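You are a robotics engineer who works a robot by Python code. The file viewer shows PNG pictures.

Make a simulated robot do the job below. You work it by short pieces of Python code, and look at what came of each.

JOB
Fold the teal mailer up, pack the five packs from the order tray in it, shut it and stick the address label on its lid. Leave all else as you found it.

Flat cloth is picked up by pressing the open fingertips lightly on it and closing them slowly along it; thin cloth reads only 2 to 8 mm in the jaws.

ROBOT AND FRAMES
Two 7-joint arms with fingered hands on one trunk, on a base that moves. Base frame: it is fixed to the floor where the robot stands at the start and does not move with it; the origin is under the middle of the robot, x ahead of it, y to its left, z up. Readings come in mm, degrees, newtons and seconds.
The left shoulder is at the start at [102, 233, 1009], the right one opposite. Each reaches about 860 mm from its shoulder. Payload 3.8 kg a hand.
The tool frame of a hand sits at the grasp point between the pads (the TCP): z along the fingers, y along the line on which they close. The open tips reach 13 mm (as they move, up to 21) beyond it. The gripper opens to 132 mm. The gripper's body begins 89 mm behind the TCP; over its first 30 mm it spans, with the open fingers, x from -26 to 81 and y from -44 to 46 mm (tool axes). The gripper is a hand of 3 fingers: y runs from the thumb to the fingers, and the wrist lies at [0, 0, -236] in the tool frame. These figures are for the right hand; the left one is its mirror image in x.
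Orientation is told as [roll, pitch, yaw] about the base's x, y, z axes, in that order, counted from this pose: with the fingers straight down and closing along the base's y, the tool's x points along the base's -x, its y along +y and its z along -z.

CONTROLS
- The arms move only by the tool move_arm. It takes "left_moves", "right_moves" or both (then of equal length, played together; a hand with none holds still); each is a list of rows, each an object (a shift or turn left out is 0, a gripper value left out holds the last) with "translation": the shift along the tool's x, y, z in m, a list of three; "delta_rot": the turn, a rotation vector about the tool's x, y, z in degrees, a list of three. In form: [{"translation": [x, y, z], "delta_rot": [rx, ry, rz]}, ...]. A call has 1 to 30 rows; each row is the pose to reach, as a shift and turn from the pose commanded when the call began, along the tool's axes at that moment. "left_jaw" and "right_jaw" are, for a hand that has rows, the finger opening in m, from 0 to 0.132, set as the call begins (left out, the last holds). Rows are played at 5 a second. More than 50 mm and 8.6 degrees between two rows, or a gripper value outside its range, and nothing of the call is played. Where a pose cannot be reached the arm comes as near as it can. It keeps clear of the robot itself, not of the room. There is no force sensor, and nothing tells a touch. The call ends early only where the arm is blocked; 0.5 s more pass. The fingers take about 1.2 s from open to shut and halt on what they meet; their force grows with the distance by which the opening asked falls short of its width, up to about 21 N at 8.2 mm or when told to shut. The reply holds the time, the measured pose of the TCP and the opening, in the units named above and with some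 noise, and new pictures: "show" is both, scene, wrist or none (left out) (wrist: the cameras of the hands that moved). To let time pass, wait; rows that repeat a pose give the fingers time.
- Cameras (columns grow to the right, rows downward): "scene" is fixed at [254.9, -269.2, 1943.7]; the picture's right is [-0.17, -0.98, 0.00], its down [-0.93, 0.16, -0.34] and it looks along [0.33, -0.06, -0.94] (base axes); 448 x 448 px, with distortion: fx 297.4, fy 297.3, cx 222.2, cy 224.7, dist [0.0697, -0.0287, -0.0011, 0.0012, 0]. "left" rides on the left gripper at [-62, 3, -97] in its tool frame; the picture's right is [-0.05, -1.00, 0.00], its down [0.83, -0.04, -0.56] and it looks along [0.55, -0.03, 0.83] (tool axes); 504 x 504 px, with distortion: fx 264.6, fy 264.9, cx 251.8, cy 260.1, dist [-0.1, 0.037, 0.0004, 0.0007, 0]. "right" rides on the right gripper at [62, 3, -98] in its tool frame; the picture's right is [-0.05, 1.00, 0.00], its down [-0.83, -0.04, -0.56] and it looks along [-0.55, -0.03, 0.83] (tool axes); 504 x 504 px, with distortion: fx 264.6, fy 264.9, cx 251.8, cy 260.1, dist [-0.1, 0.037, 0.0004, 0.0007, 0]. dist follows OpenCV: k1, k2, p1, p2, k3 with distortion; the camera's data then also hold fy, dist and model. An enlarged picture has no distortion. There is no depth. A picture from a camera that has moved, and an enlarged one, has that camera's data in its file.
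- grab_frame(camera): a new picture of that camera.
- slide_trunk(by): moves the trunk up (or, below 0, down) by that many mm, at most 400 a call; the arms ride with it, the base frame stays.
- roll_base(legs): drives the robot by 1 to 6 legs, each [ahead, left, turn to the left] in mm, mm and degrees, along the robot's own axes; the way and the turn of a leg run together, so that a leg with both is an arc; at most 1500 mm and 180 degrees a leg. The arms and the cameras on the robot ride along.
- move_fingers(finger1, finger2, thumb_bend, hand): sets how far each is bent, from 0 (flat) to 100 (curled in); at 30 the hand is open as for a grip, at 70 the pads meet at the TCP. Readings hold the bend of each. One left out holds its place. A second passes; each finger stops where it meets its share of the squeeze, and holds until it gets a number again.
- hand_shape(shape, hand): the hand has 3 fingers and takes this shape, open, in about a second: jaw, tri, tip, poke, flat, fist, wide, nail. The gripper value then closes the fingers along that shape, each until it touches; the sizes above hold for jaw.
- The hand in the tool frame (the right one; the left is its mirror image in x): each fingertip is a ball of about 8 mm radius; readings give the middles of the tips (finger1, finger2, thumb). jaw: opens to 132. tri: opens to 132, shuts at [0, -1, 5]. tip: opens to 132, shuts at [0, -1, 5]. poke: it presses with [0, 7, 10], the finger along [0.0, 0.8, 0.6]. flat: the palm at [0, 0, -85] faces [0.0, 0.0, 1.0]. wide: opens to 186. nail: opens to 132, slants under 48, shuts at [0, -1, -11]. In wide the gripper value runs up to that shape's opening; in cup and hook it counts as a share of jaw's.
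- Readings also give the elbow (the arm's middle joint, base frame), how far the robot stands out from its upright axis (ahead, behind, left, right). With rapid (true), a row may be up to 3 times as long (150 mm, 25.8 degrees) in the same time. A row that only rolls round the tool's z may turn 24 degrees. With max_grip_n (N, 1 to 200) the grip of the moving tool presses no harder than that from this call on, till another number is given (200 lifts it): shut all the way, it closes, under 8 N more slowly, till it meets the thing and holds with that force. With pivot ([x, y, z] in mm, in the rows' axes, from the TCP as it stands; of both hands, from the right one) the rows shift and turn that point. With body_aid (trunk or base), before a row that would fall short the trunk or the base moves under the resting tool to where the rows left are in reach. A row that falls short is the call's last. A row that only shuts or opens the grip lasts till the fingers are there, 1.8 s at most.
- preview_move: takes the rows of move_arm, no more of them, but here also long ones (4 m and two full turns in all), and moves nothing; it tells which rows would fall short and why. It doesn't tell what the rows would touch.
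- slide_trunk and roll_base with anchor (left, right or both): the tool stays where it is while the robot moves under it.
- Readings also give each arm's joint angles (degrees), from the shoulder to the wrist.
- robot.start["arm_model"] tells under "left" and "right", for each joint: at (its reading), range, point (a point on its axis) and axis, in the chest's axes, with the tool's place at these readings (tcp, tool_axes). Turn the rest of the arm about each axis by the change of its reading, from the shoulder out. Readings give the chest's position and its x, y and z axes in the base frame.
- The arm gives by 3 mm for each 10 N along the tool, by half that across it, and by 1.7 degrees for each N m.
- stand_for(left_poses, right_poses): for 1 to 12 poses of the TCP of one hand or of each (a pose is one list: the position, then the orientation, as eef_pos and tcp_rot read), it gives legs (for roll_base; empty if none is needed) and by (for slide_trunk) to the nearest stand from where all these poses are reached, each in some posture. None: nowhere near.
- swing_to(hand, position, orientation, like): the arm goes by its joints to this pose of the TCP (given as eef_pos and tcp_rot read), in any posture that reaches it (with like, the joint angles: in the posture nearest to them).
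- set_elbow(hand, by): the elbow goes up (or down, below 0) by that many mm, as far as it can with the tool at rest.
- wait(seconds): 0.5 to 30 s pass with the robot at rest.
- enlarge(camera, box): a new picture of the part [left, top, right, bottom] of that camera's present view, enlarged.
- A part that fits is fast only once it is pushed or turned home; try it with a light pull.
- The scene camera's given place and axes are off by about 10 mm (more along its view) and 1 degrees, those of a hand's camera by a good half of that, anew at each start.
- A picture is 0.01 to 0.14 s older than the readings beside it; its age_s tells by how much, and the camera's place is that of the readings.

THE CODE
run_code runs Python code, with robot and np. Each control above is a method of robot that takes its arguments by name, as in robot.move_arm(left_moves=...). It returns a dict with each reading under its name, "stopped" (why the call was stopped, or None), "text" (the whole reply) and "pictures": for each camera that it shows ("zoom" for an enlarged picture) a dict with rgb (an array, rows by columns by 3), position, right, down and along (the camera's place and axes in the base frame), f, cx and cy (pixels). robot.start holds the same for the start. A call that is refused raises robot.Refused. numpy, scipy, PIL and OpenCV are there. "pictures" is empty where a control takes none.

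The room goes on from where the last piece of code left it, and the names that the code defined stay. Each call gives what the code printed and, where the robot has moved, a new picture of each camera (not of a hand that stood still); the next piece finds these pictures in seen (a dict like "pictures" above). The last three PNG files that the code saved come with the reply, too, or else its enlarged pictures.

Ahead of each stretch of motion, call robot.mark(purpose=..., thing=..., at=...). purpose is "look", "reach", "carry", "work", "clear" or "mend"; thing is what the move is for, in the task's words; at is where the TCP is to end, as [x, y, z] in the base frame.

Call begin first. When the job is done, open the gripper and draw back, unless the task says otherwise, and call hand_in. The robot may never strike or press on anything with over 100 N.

Request:
begin()

```text
The code runs in /workdir/runs/start0.
t: 0.0
left_eef_pos: [469.7, 199.7, 1007.5]
left_tcp_rot: [0.0, 0.0, 0.0]
left_grip_width: 131.8
left_shape: jaw
left_bend: [30.0, 30.0, 30.0]
left_fingertips: [[-11.9, 74.5, 5.2], [12.2, 74.0, 4.0], [-0.1, -75.3, 3.7]]
left_joint angles: [129.1, 72.5, -55.6, 102.0, -67.1, 115.2, -23.4]
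left_elbow: [336.9, 430.1, 1105.1]
right_eef_pos: [331.9, -167.3, 1082.0]
right_tcp_rot: [0.0, 0.1, 0.1]
right_grip_width: 131.7
right_shape: jaw
right_bend: [30.0, 30.0, 30.0]
right_fingertips: [[12.3, 74.4, 4.2], [-11.3, 73.5, 5.5], [0.2, -74.3, 3.5]]
right_joint angles: [148.1, 74.6, -56.2, 114.3, 136.8, -115.2, -1.4]
right_elbow: [304.5, -427.0, 1170.4]
trunk travel left (down, up): [-300.0, 182.0]
robot x, y, heading: [1.1, -0.5, -0.1]
stands out: [557.0, 289.0, 504.0, 499.0]
chest position: [54.5, -1.0, 1000.5]
chest axes: [[0.8433, 0.0, -0.5375], [0.0, 1.0, 0.0], [0.5375, 0.0, 0.8433]]
at 0 s; pictures: scene, right, left
```

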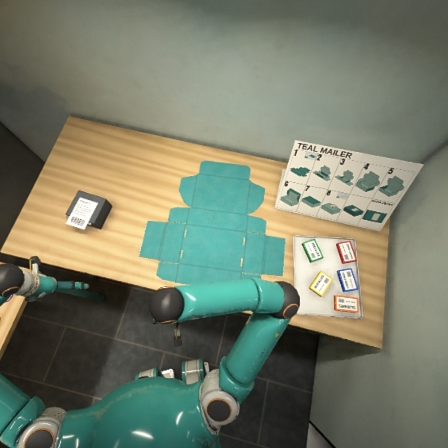

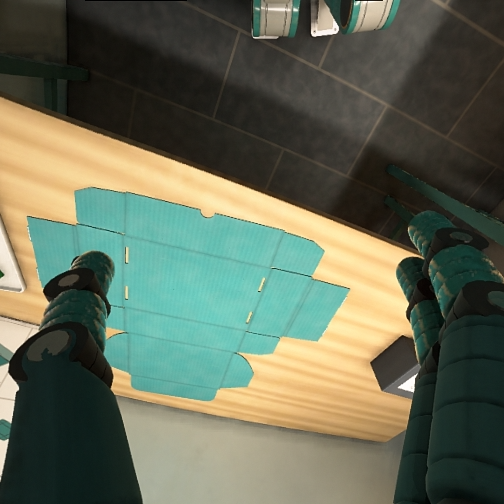

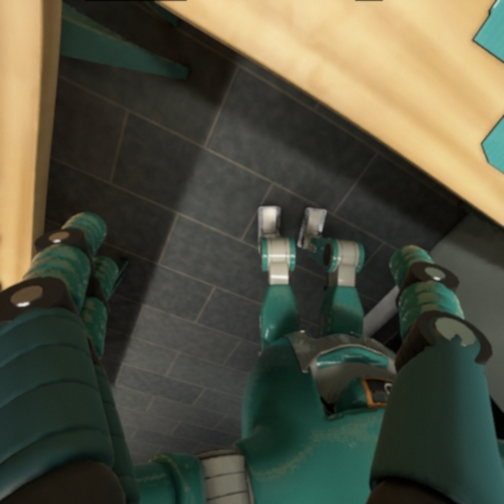

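```python
from PIL import Image
import cv2
print(robot.start.keys())
print(robot.start['pictures']['scene'].keys())
def zoom(cam, box, name):
    r=robot.enlarge(camera=cam, box=box)
    p=r['pictures']['zoom']
    Image.fromarray(p['rgb']).save(name)
    return p
z1=zoom('scene',[272,120,428,276],'card.png')
print(z1['rgb'].shape, {k:v for k,v in z1.items() if k!='rgb'})
z2=zoom('scene',[130,145,295,310],'blank.png')
z3=zoom('scene',[280,225,380,325],'tray.png')
print(robot.start['arm_model'])
```

```text
dict_keys(['stopped', 'text', 't', 'left_eef_pos', 'left_tcp_rot', 'left_grip_width', 'left_shape', 'left_bend', 'left_fingertips', 'left_joint angles', 'left_elbow', 'right_eef_pos', 'right_tcp_rot', 'right_grip_width', 'right_shape', 'right_bend', 'right_fingertips', 'right_joint angles', 'right_elbow', 'trunk travel left (down, up)', 'robot x, y, heading', 'stands out', 'chest position', 'chest axes', 'pictures', 'arm_model'])
dict_keys(['position', 'right', 'down', 'along', 'f', 'cx', 'cy', 'fy', 'dist', 'model', 'age_s', 'rgb'])
(448, 448, 3) {'position': array([ 254.9, -269.2, 1943.7]), 'right': array([-0.1731, -0.9849,  0.    ]), 'down': array([-0.9274,  0.163 , -0.3367]), 'along': array([ 0.3316, -0.0583, -0.9416]), 'f': 861.4, 'cx': -137.1, 'cy': 299.8, 'age_s': 0.108}
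{'left': {'at': [129.07, 72.46, -55.59, 101.98, -67.09, 115.16, -23.4], 'range': [[-66.0, 170.0], [-23.0, 147.0], [-147.0, 147.0], [2.0, 144.0], [-164.0, 164.0], [-115.0, 115.0], [-172.0, 172.0]], 'point': [[20.0, 173.9, 0.0], [35.8, 233.1, 31.8], [78.6, 298.8, 88.4], [183.5, 431.1, 241.0], [204.4, 367.4, 314.8], [219.5, 199.3, 426.5], [249.1, 199.3, 380.1]], 'axis': [[0.0, -0.9553, -0.2955], [-0.6303, -0.2294, 0.7417], [-0.4423, -0.679, -0.5859], [0.8806, -0.2048, -0.4274], [-0.0747, 0.8306, -0.5519], [0.7739, 0.3973, 0.4932], [-0.5374, 0.0002, 0.8433]], 'slides': [False, False, False, False, False, False, False], 'tcp': [346.6, 199.2, 227.2], 'tool_axes': [[-0.8433, -0.0002, -0.5374], [-0.0001, 1.0, -0.0002], [0.5374, -0.0002, -0.8433]]}, 'right': {'at': [148.15, 74.61, -56.23, 114.3, 136.76, -115.17, -1.36], 'range': [[-66.0, 170.0], [-23.0, 147.0], [-147.0, 147.0], [2.0, 144.0], [-164.0, 164.0], [-115.0, 115.0], [-172.0, 172.0]], 'point': [[20.0, -173.9, 0.0], [30.8, -231.8, 36.0], [58.3, -296.6, 102.4], [119.4, -427.3, 278.4], [105.7, -350.8, 340.9], [63.2, -167.7, 415.9], [92.7, -167.7, 369.5]], 'axis': [[0.0, -0.9553, 0.2955], [0.8494, -0.156, -0.5042], [0.2842, -0.6698, 0.686], [-0.9533, -0.2739, 0.1275], [-0.2104, 0.9047, 0.3706], [0.843, -0.0241, 0.5374], [0.5375, 0.0004, -0.8432]], 'slides': [False, False, False, False, False, False, False], 'tcp': [190.2, -167.6, 216.6], 'tool_axes': [[-0.8432, 0.0005, -0.5375], [0.0002, 1.0, 0.0005], [0.5375, 0.0004, -0.8432]]}}
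at 0 s; pictures: card.png, blank.png, tray.png
```

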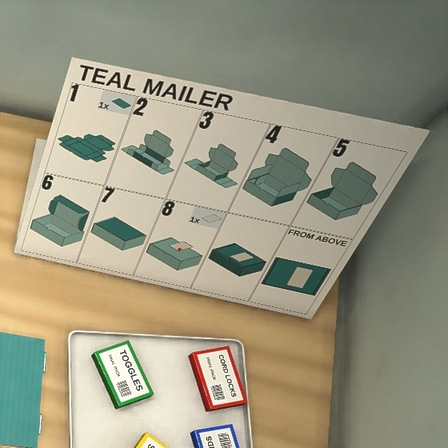

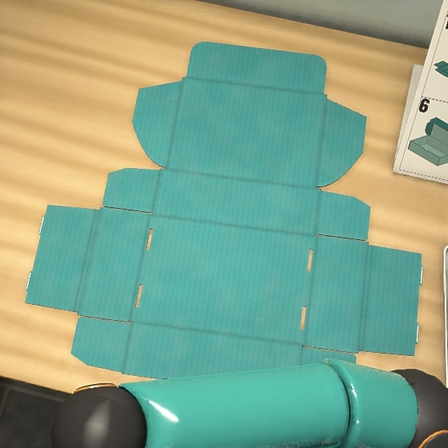

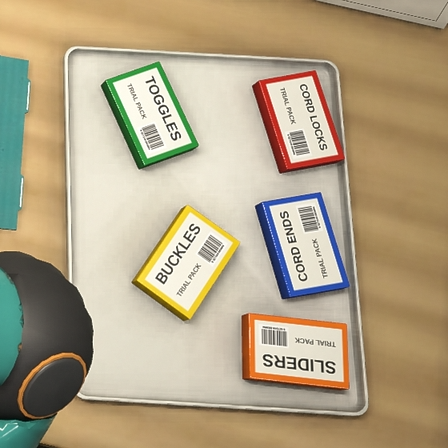

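```python
def zoom(cam, box, name=None, scale=2):
    r=robot.enlarge(camera=cam, box=box)
    p=r['pictures']['zoom']
    if name:
        im=Image.fromarray(p['rgb']); im=im.resize((im.width*scale,im.height*scale),Image.LANCZOS); im.save(name)
    return p
a=zoom('scene',[285,140,355,210],'c1.png')
b=zoom('scene',[345,150,415,220],'c2.png')
c=zoom('scene',[278,170,348,240],'c3.png')
```

```text
at 0 s; pictures: c1.png, c2.png, c3.png
```

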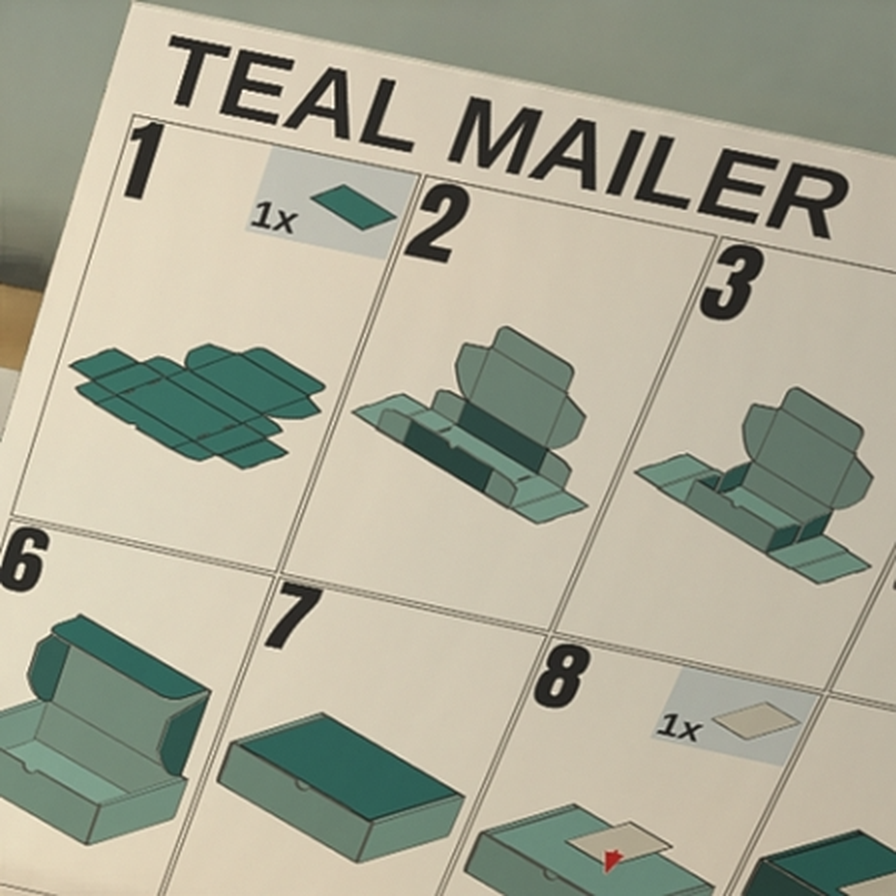

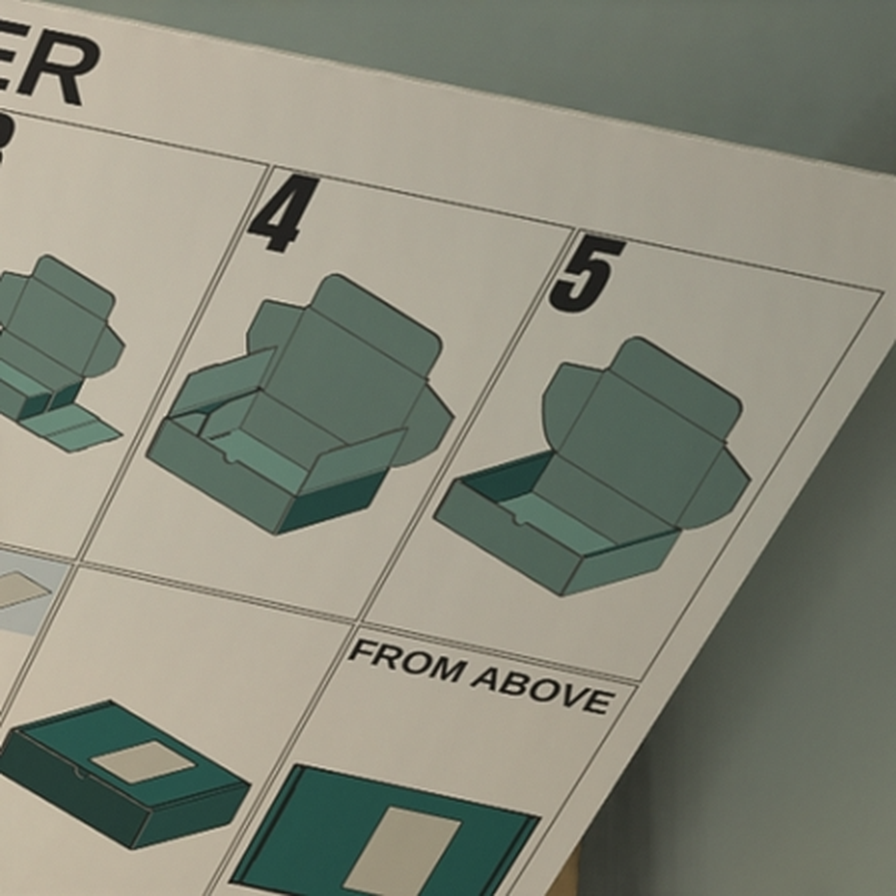

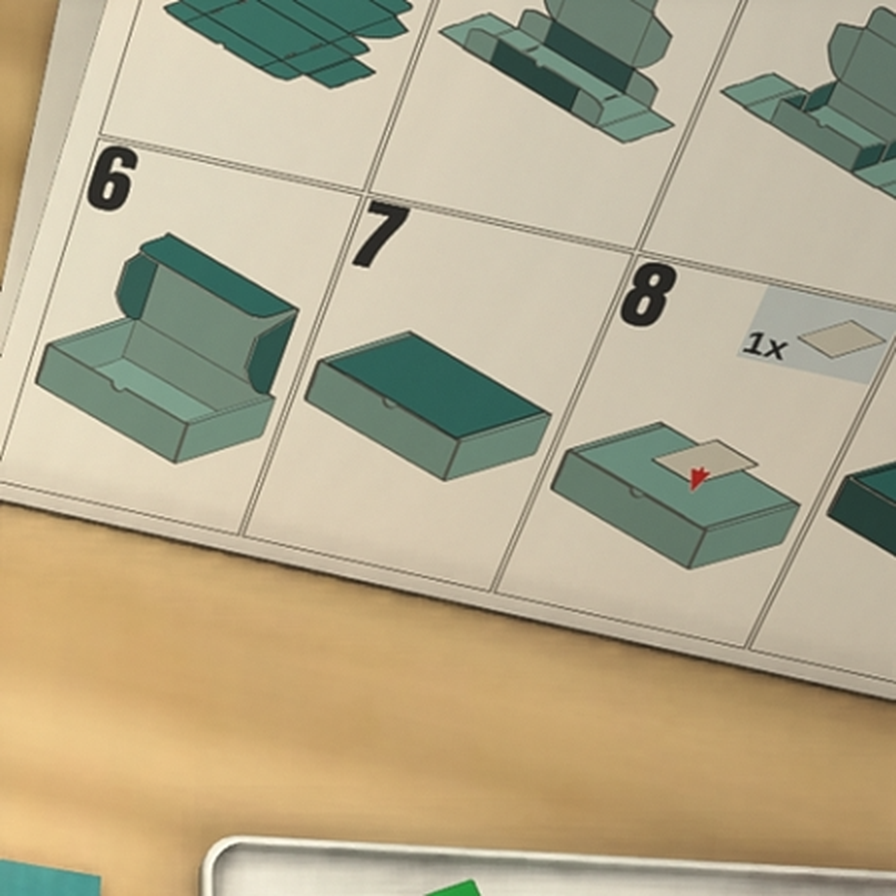

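```python
a=zoom('scene',[325,170,395,240],'c1.png')
b=zoom('scene',[52,175,122,245],'c2.png')
c=zoom('scene',[305,148,355,198],'c3.png')
```

```text
at 0 s; pictures: c1.png, c2.png, c3.png
```

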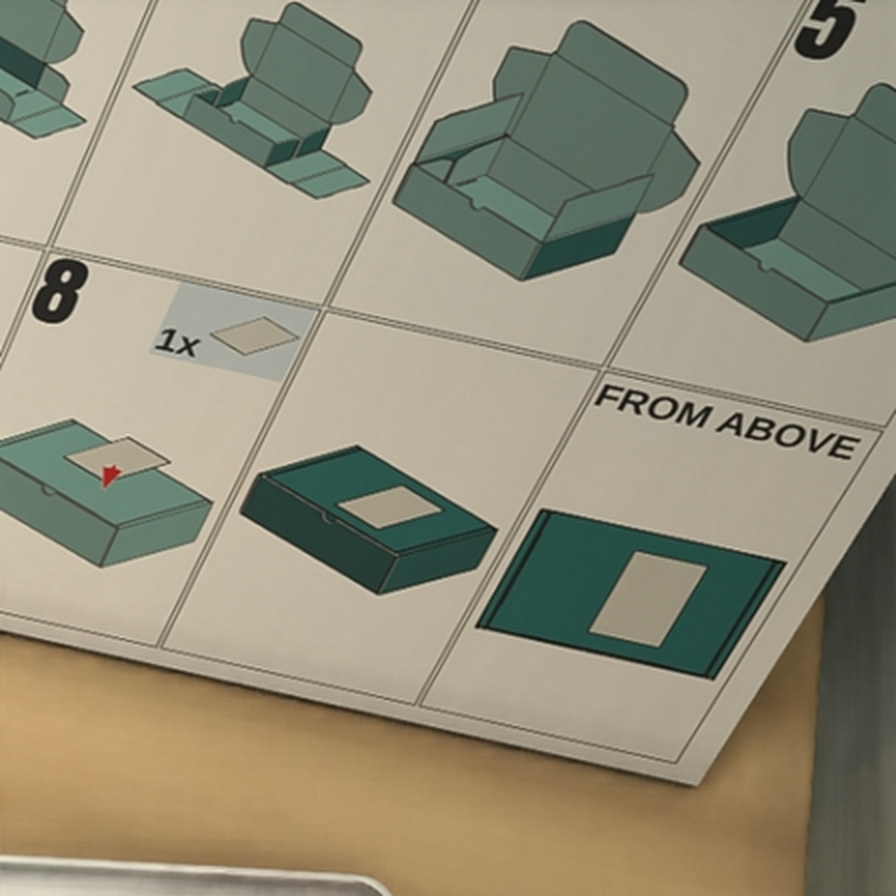

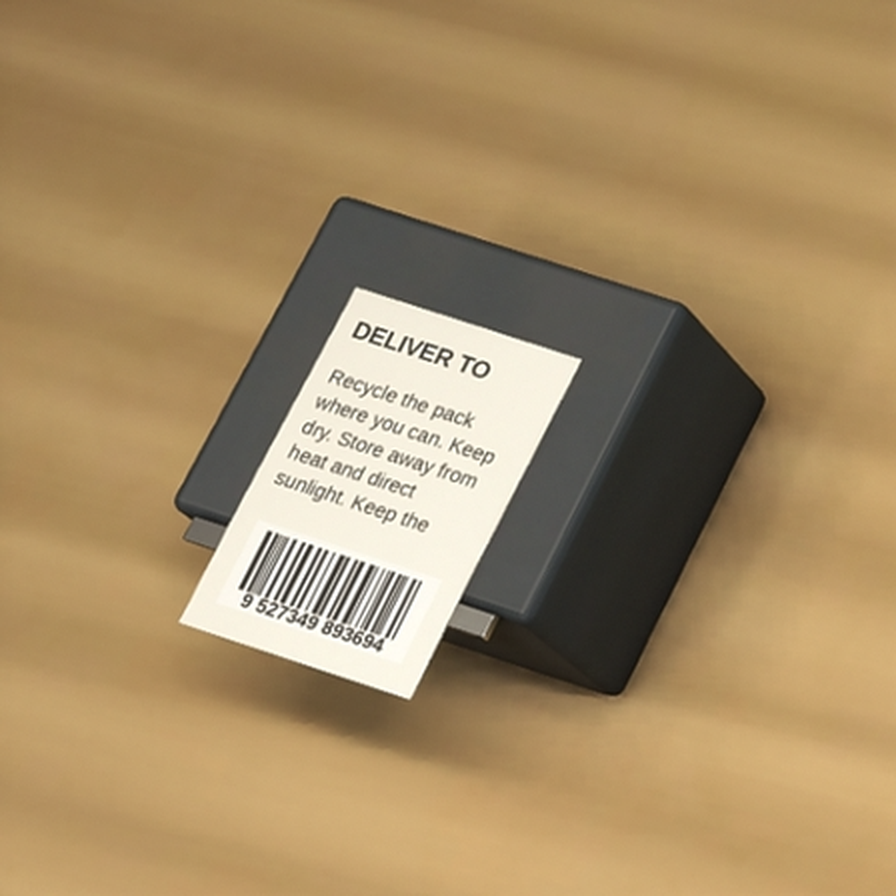

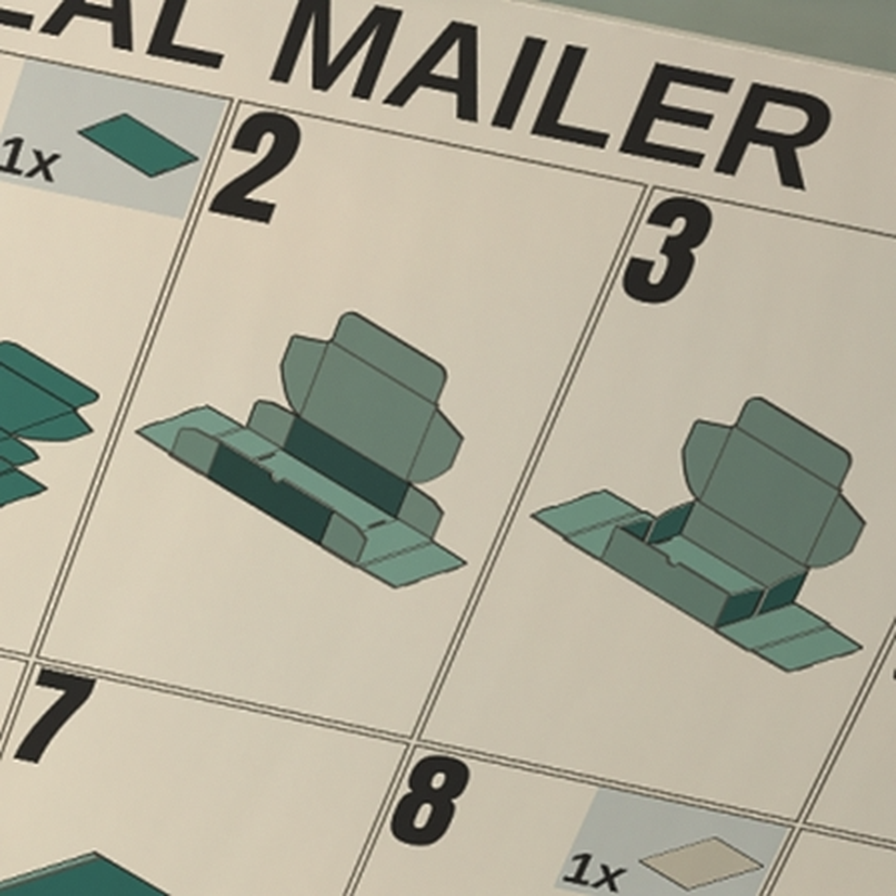

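```python
def ray(p,u,v):
    f=p['f']; fy=p.get('fy',f)
    if 'dist' in p and p['dist'] is not None and np.any(np.array(p['dist'])!=0):
        K=np.array([[f,0,p['cx']],[0,fy,p['cy']],[0,0,1.]])
        xy=cv2.undistortPointsIter(np.array([[[u,v]]],float),K,np.array(p['dist'],float),None,None,(3,100,1e-9))[0,0]
    else:
        xy=np.array([(u-p['cx'])/f,(v-p['cy'])/fy])
    d=np.array(p['right'])*xy[0]+np.array(p['down'])*xy[1]+np.array(p['along'])
    return np.array(p['position'],float), d/np.linalg.norm(d)
def proj(p,X):
    X=np.atleast_2d(np.array(X,float))-np.array(p['position'])
    c=np.stack([X@np.array(p['right']),X@np.array(p['down']),X@np.array(p['along'])],1)
    f=p['f']; fy=p.get('fy',f)
    x=c[:,0]/c[:,2]; y=c[:,1]/c[:,2]
    if 'dist' in p and p['dist'] is not None:
        k1,k2,p1,p2,k3=p['dist']; r2=x*x+y*y
        k=1+k1*r2+k2*r2**2+k3*r2**3
        x,y=x*k+2*p1*x*y+p2*(r2+2*x*x), y*k+p1*(r2+2*y*y)+2*p2*x*y
    return np.stack([x*f+p['cx'],y*fy+p['cy']],1)
def onz(p,u,v,z):
    o,d=ray(p,u,v); return o+d*(z-o[2])/d[2]
def tri(*obs):
    A=np.zeros((3,3));b=np.zeros(3);rs=[ray(*o) for o in obs]
    for o,d in rs:
        M=np.eye(3)-np.outer(d,d);A+=M;b+=M@o
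    X=np.linalg.solve(A,b)
    return X,[np.linalg.norm(np.cross(X-o,d)) for o,d in rs]
np.set_printoptions(precision=1,suppress=True,linewidth=150)
sb=zoom('scene',[130,145,295,310],'s1.png')
rb=zoom('right',[15,170,215,370],'r1.png')
rb2=zoom('right',[170,200,380,410],'r2.png')
```

```text
at 0 s; pictures: s1.png, r1.png, r2.png
```

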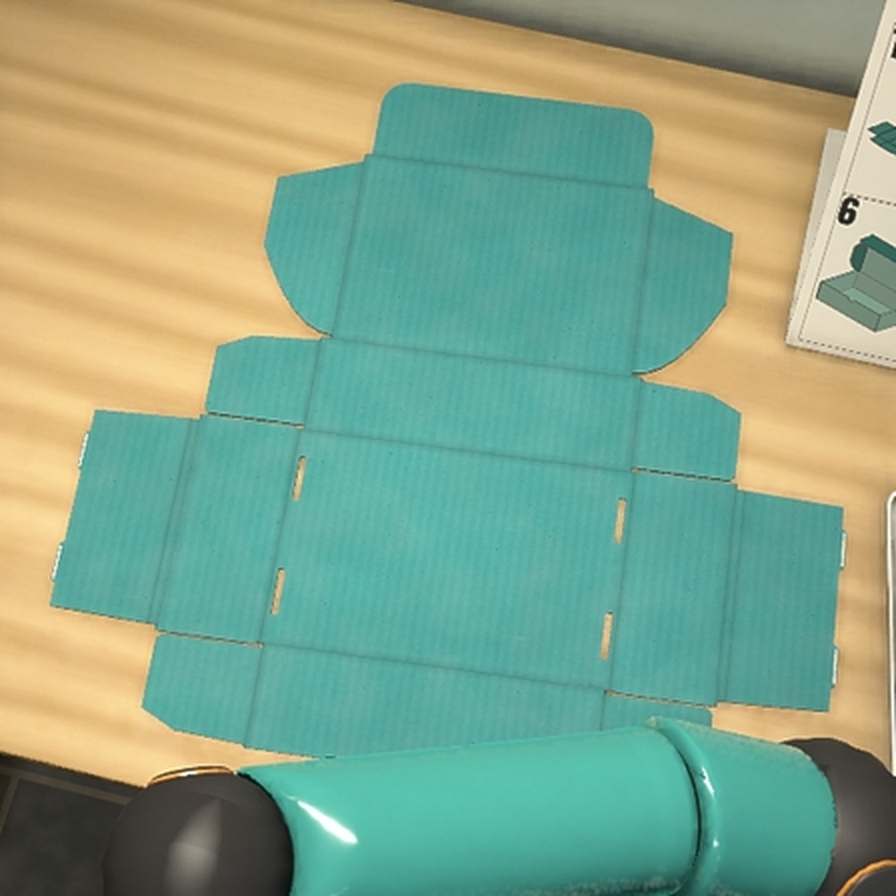

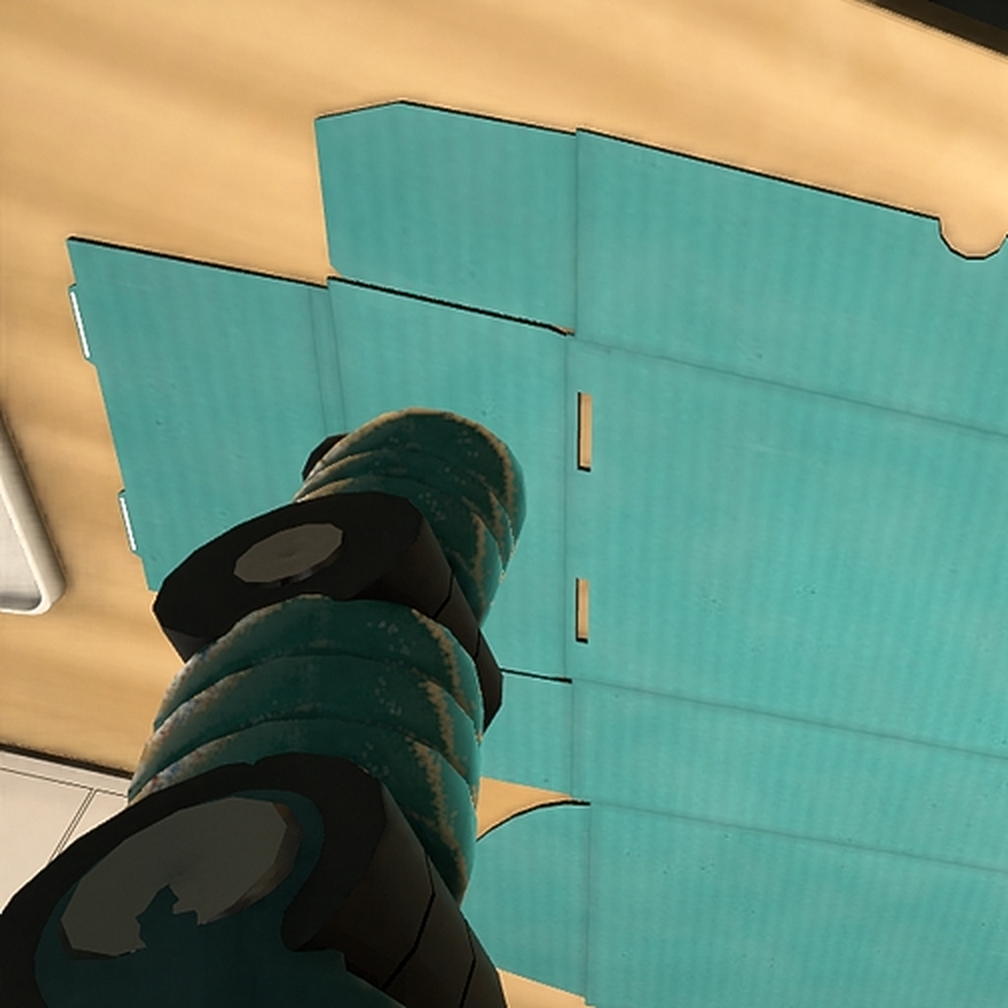

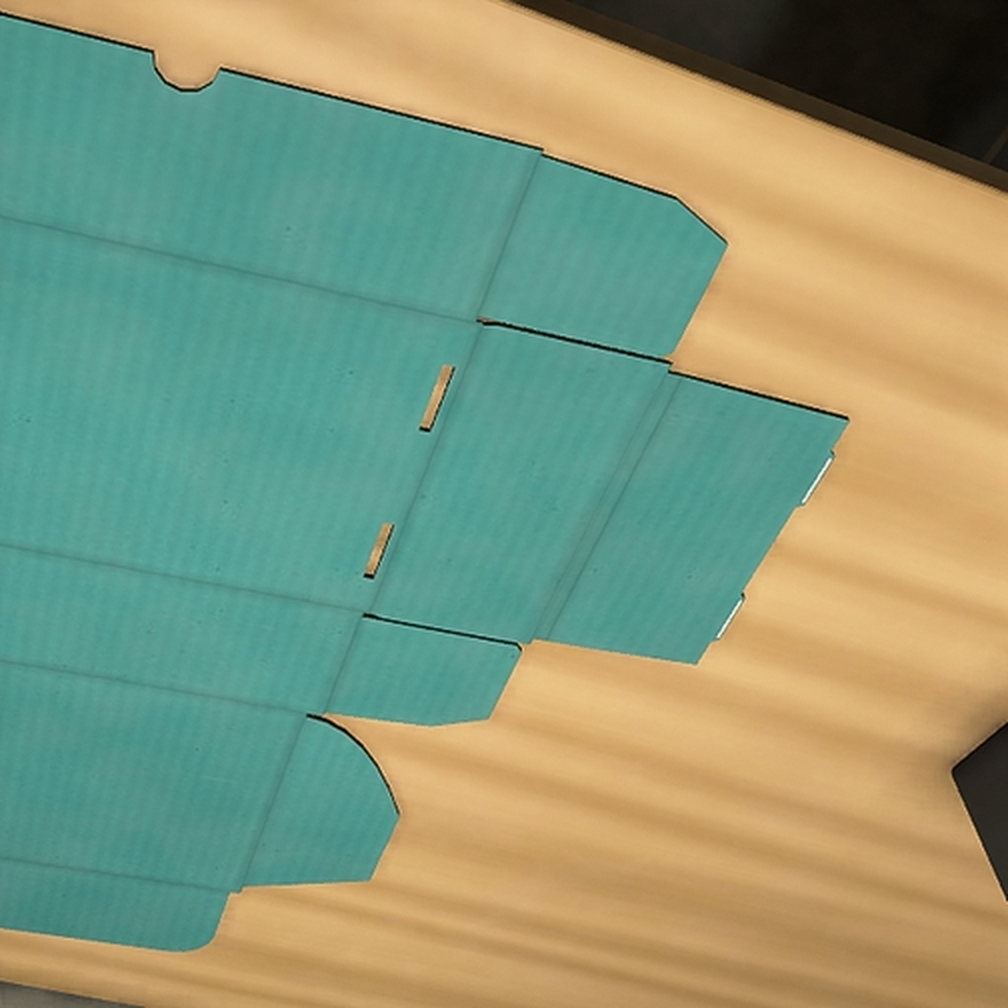

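```python
def P2(p,u,v,s=2): return (p,(u+0.5)/s-0.5,(v+0.5)/s-0.5)
pairs={'Lroll_f':((51,605),rb2,(849,419)),'Lroll_b':((95,410),rb2,(698,663)),'Lfear_tip':((143,707),rb2,(727,243)),'Lfear2':((174,730),rb2,(678,198)),
'Lbear':((217,346),rb2,(490,718)),'Lbear2':((252,337),rb2,(432,726)),'Lflap':((265,245),rb2,(399,814)),'Lflap2':((277,178),rb2,(371,880)),
'slotLF':((278,591),rb2,(437,398)),'slotLB':((300,478),rb2,(379,550)),'slotRF':((606,636),rb,(585,431)),'slotRB':((621,520),rb,(582,610)),
'Rroll_f':((829,711),rb,(68,239)),'Rroll_b':((843,507),rb,(149,590))}
for k,(a,p,b) in pairs.items():
    X,e=tri(P2(sb,*a),P2(p,*b)); print(k,X,np.array(e))
lb=zoom('left',[404,0,504,100],'l1.png')
lb2=zoom('left',[404,100,504,200],'l2.png')
```

```text
Lroll_f [578.3  -5.4 822.6] [2.5 2.5]
Lroll_b [720.2 -49.3 820.8] [2.8 2.8]
Lfear_tip [493.3 -62.4 828.5] [1.6 1.6]
Lfear2 [473.1 -81.8 831.9] [1. 1.]
Lbear [ 755.1 -143.2  820.6] [2.1 2.1]
Lbear2 [ 756.6 -170.2  823. ] [2.2 2.2]
Lflap [ 833.3 -189.1  817.9] [2.3 2.3]
Lflap2 [ 887.6 -206.1  820.6] [2.7 2.7]
slotLF [ 559.  -163.3  825. ] [0.8 0.8]
slotLB [ 640.6 -189.6  822.4] [0.9 0.9]
slotRF [ 489.  -384.5  820.6] [1. 1.]
slotRB [ 570.4 -412.1  819.8] [0.5 0.5]
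Rroll_f [ 411.4 -527.4  816.9] [1.3 1.3]
Rroll_b [ 551.9 -572.2  820.6] [0.3 0.3]
at 0 s; pictures: l1.png, l2.png
```

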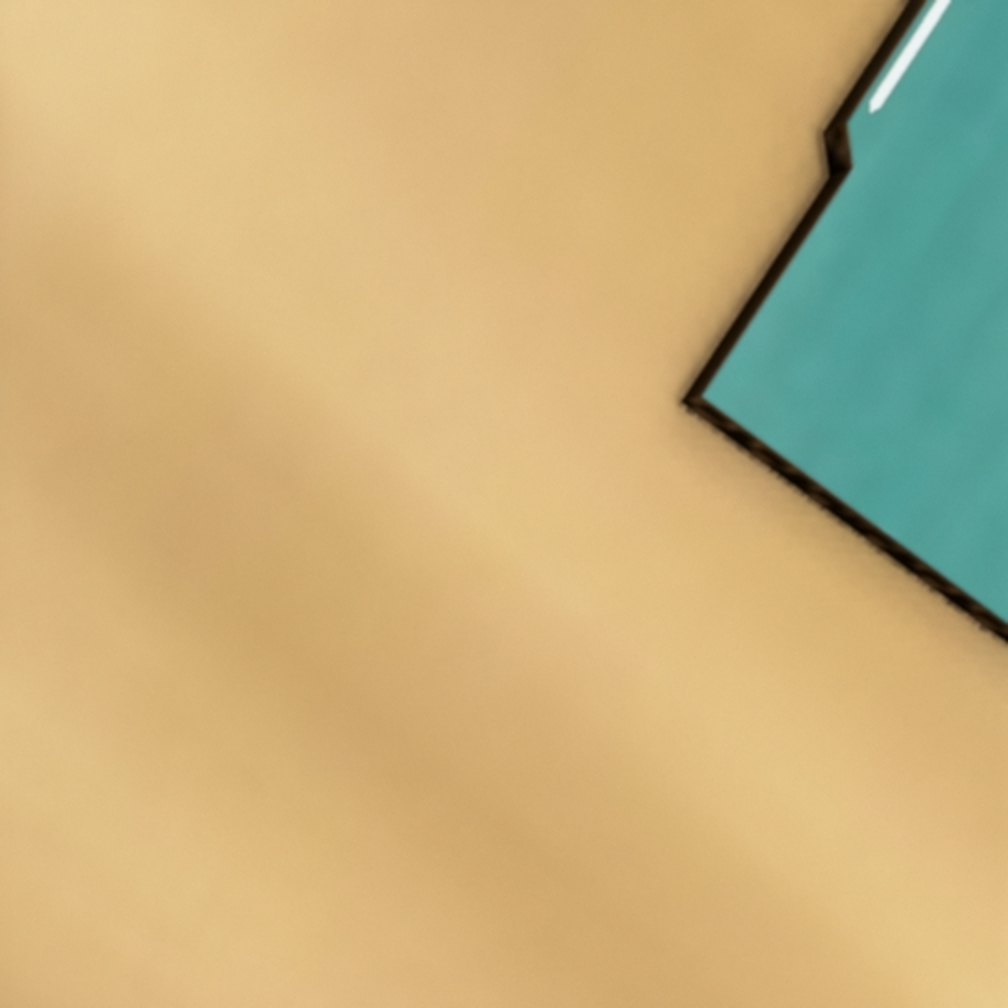

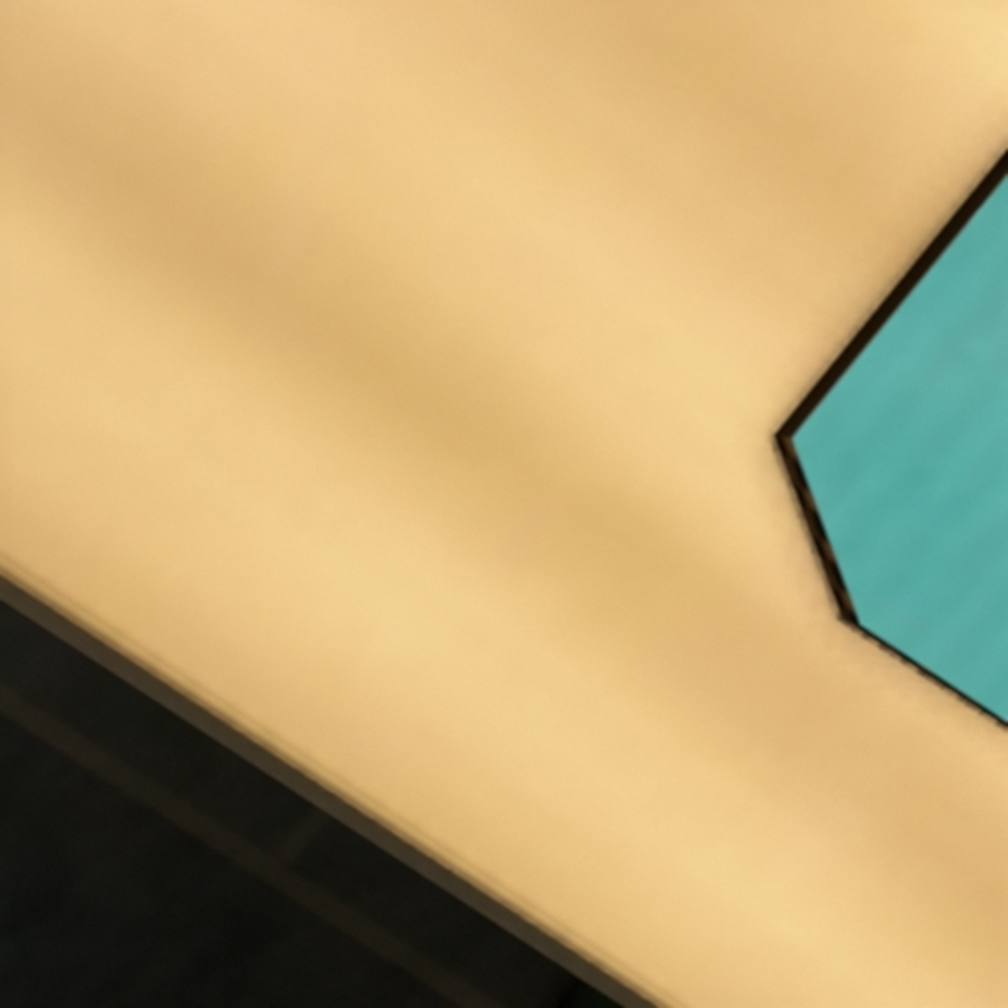

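```python
for k,(p,c) in {'Lroll_f':(lb,(702,396)),'Lfear_tip':(lb2,(792,436)),'Lfear2':(lb2,(859,624))}.items():
    a,q,b=pairs[k]
    print(k,'L+R',*tri(P2(p,*c),P2(q,*b)),'L+S',*tri(P2(p,*c),P2(sb,*a)))
def rectify(p,O,ex,ey,xr,yr,res=1.0):
    # output: columns along ex, rows along -ey
    xs=np.arange(xr[0],xr[1],res); ys=np.arange(yr[1],yr[0],-res)
    XX,YY=np.meshgrid(xs,ys)
    W=O+XX[...,None]*ex+YY[...,None]*ey
    uv=proj(p,W.reshape(-1,3)).reshape(*XX.shape,2).astype(np.float32)
    return cv2.remap(p['rgb'],uv[...,0],uv[...,1],cv2.INTER_CUBIC)
S0=robot.start['pictures']['scene']
for n,uv in {'tableFL':(0,250),'tableFR':(383,348),'tableBL':(71,117),'tableBR':(391,186),'t2a':(28,303),'t2b':(0,350)}.items(): print(n,onz(S0,*uv,820))
```

```text
Lroll_f L+R [588.3   0.6 806.1] [np.float64(4.228692036508429), np.float64(4.228692036508431)] L+S [584.4   1.7 802.5] [np.float64(1.0059840586202455), np.float64(1.0059840586202238)]
Lfear_tip L+R [503.8 -56.  806.4] [np.float64(3.8553370385019545), np.float64(3.8553370385020487)] L+S [499.6 -56.2 802. ] [np.float64(0.9229804219239567), np.float64(0.9229804219242244)]
Lfear2 L+R [484.1 -75.2 806.9] [np.float64(3.7214096048924388), np.float64(3.7214096048925986)] L+S [479.7 -76.  802.2] [np.float64(0.9518845585104709), np.float64(0.9518845585104265)]
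tableFL [695.5 509.9 820. ]
tableFR [ 114.1 -802.   820. ]
tableBL [1274.7  242.6  820. ]
tableBR [  696.7 -1051.9   820. ]
t2a [476.9 399.6 820. ]
t2b [335.7 482.8 820. ]
at 0 s; pictures: none, as the robot has not moved
```

```python
zt=803
pts={k:onz(*P2(sb,*v[0]),zt) for k,v in pairs.items()}
ex=pts['Rroll_f']-pts['Lroll_f']+pts['Rroll_b']-pts['Lroll_b']; ex/=np.linalg.norm(ex)
ey=np.array([-ex[1],ex[0],0])
O=(pts['slotLF']+pts['slotLB']+pts['slotRF']+pts['slotRB'])/4
print(O,ex*100,ey*100,np.degrees(np.arctan2(ey[1],ey[0])))
for k,v in pts.items(): print(k,np.array([(v-O)@ex,(v-O)@ey]))
im=rectify(sb,O,ex,ey,(-320,320),(-200,440),0.5)
im=im.copy()
for x in range(-300,301,50):
    cv2.line(im,(int((x+320)*2),0),(int((x+320)*2),12),(255,0,0),1); cv2.putText(im,str(x),(int((x+320)*2)-15,28),0,0.5,(0,0,0),1)
for y in range(-200,441,50):
    cv2.line(im,(0,int((440-y)*2)),(12,int((440-y)*2)),(255,0,0),1); cv2.putText(im,str(y),(14,int((440-y)*2)+5),0,0.5,(0,0,0),1)
Image.fromarray(im).save('top.png')
im2=rectify(S0,O,ex,ey,(-1100,800),(-900,700),1.6); Image.fromarray(im2).save('top2.png')
```

```text
[ 569.8 -287.3  803. ] [-30.5 -95.2   0. ] [ 95.2 -30.5   0. ] -17.781550557969496
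Lroll_f [-279.3  -75.5]
Lroll_b [-280.8   75.3]
Lfear_tip [-198.4 -138.6]
Lfear2 [-173.5 -151.4]
Lbear [-200.2  138.9]
Lbear2 [-175.2  149.8]
Lflap [-179.7  227.6]
Lflap2 [-181.2  286.7]
slotLF [-119.5  -43.2]
slotLB [-118.9   43.4]
slotRF [118.7 -43.8]
slotRB [119.7  43.5]
Rroll_f [280.2 -75.7]
Rroll_b [280.1  75.6]
at 0 s; pictures: top.png, top2.png
```

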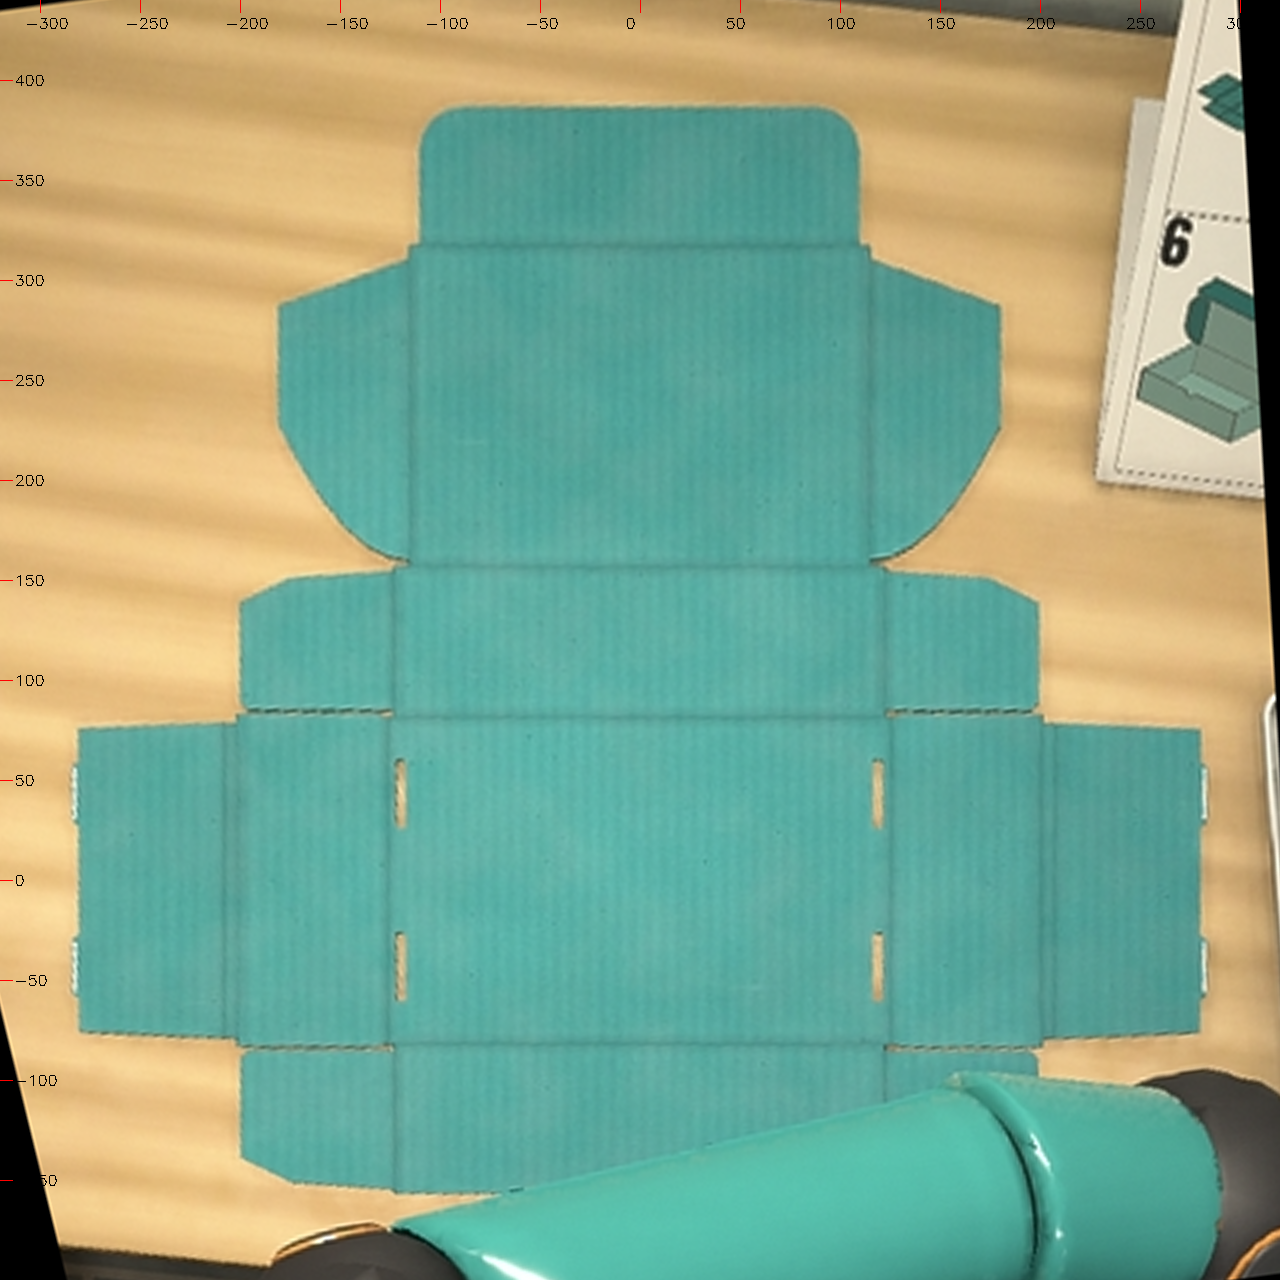

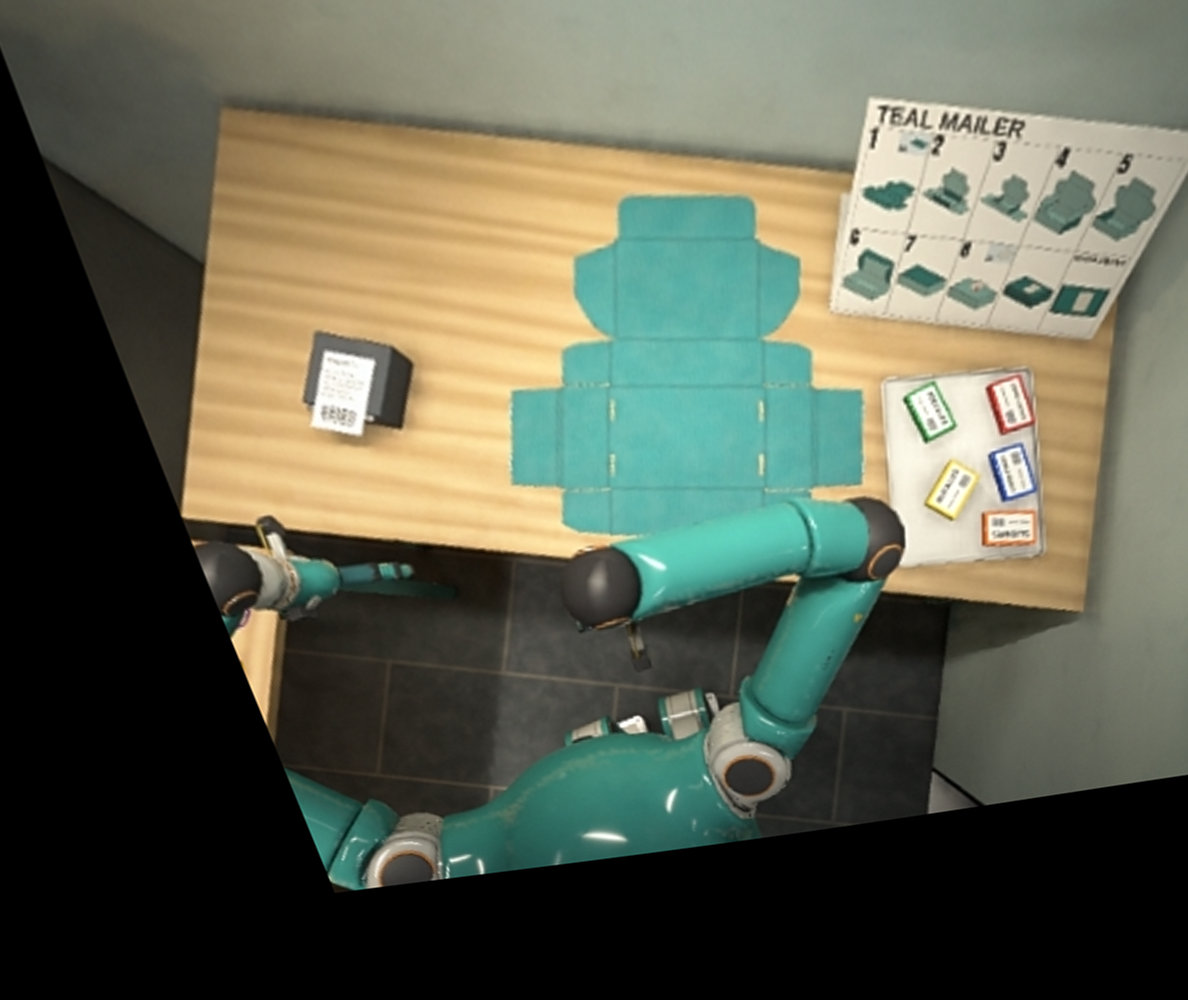

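```python
a=zoom('right',[380,190,504,314],'f1.png')
a=zoom('right',[20,230,150,360],'f2.png')
a=zoom('scene',[0,235,110,345],'f3.png')
```

```text
at 0 s; pictures: f1.png, f2.png, f3.png
```

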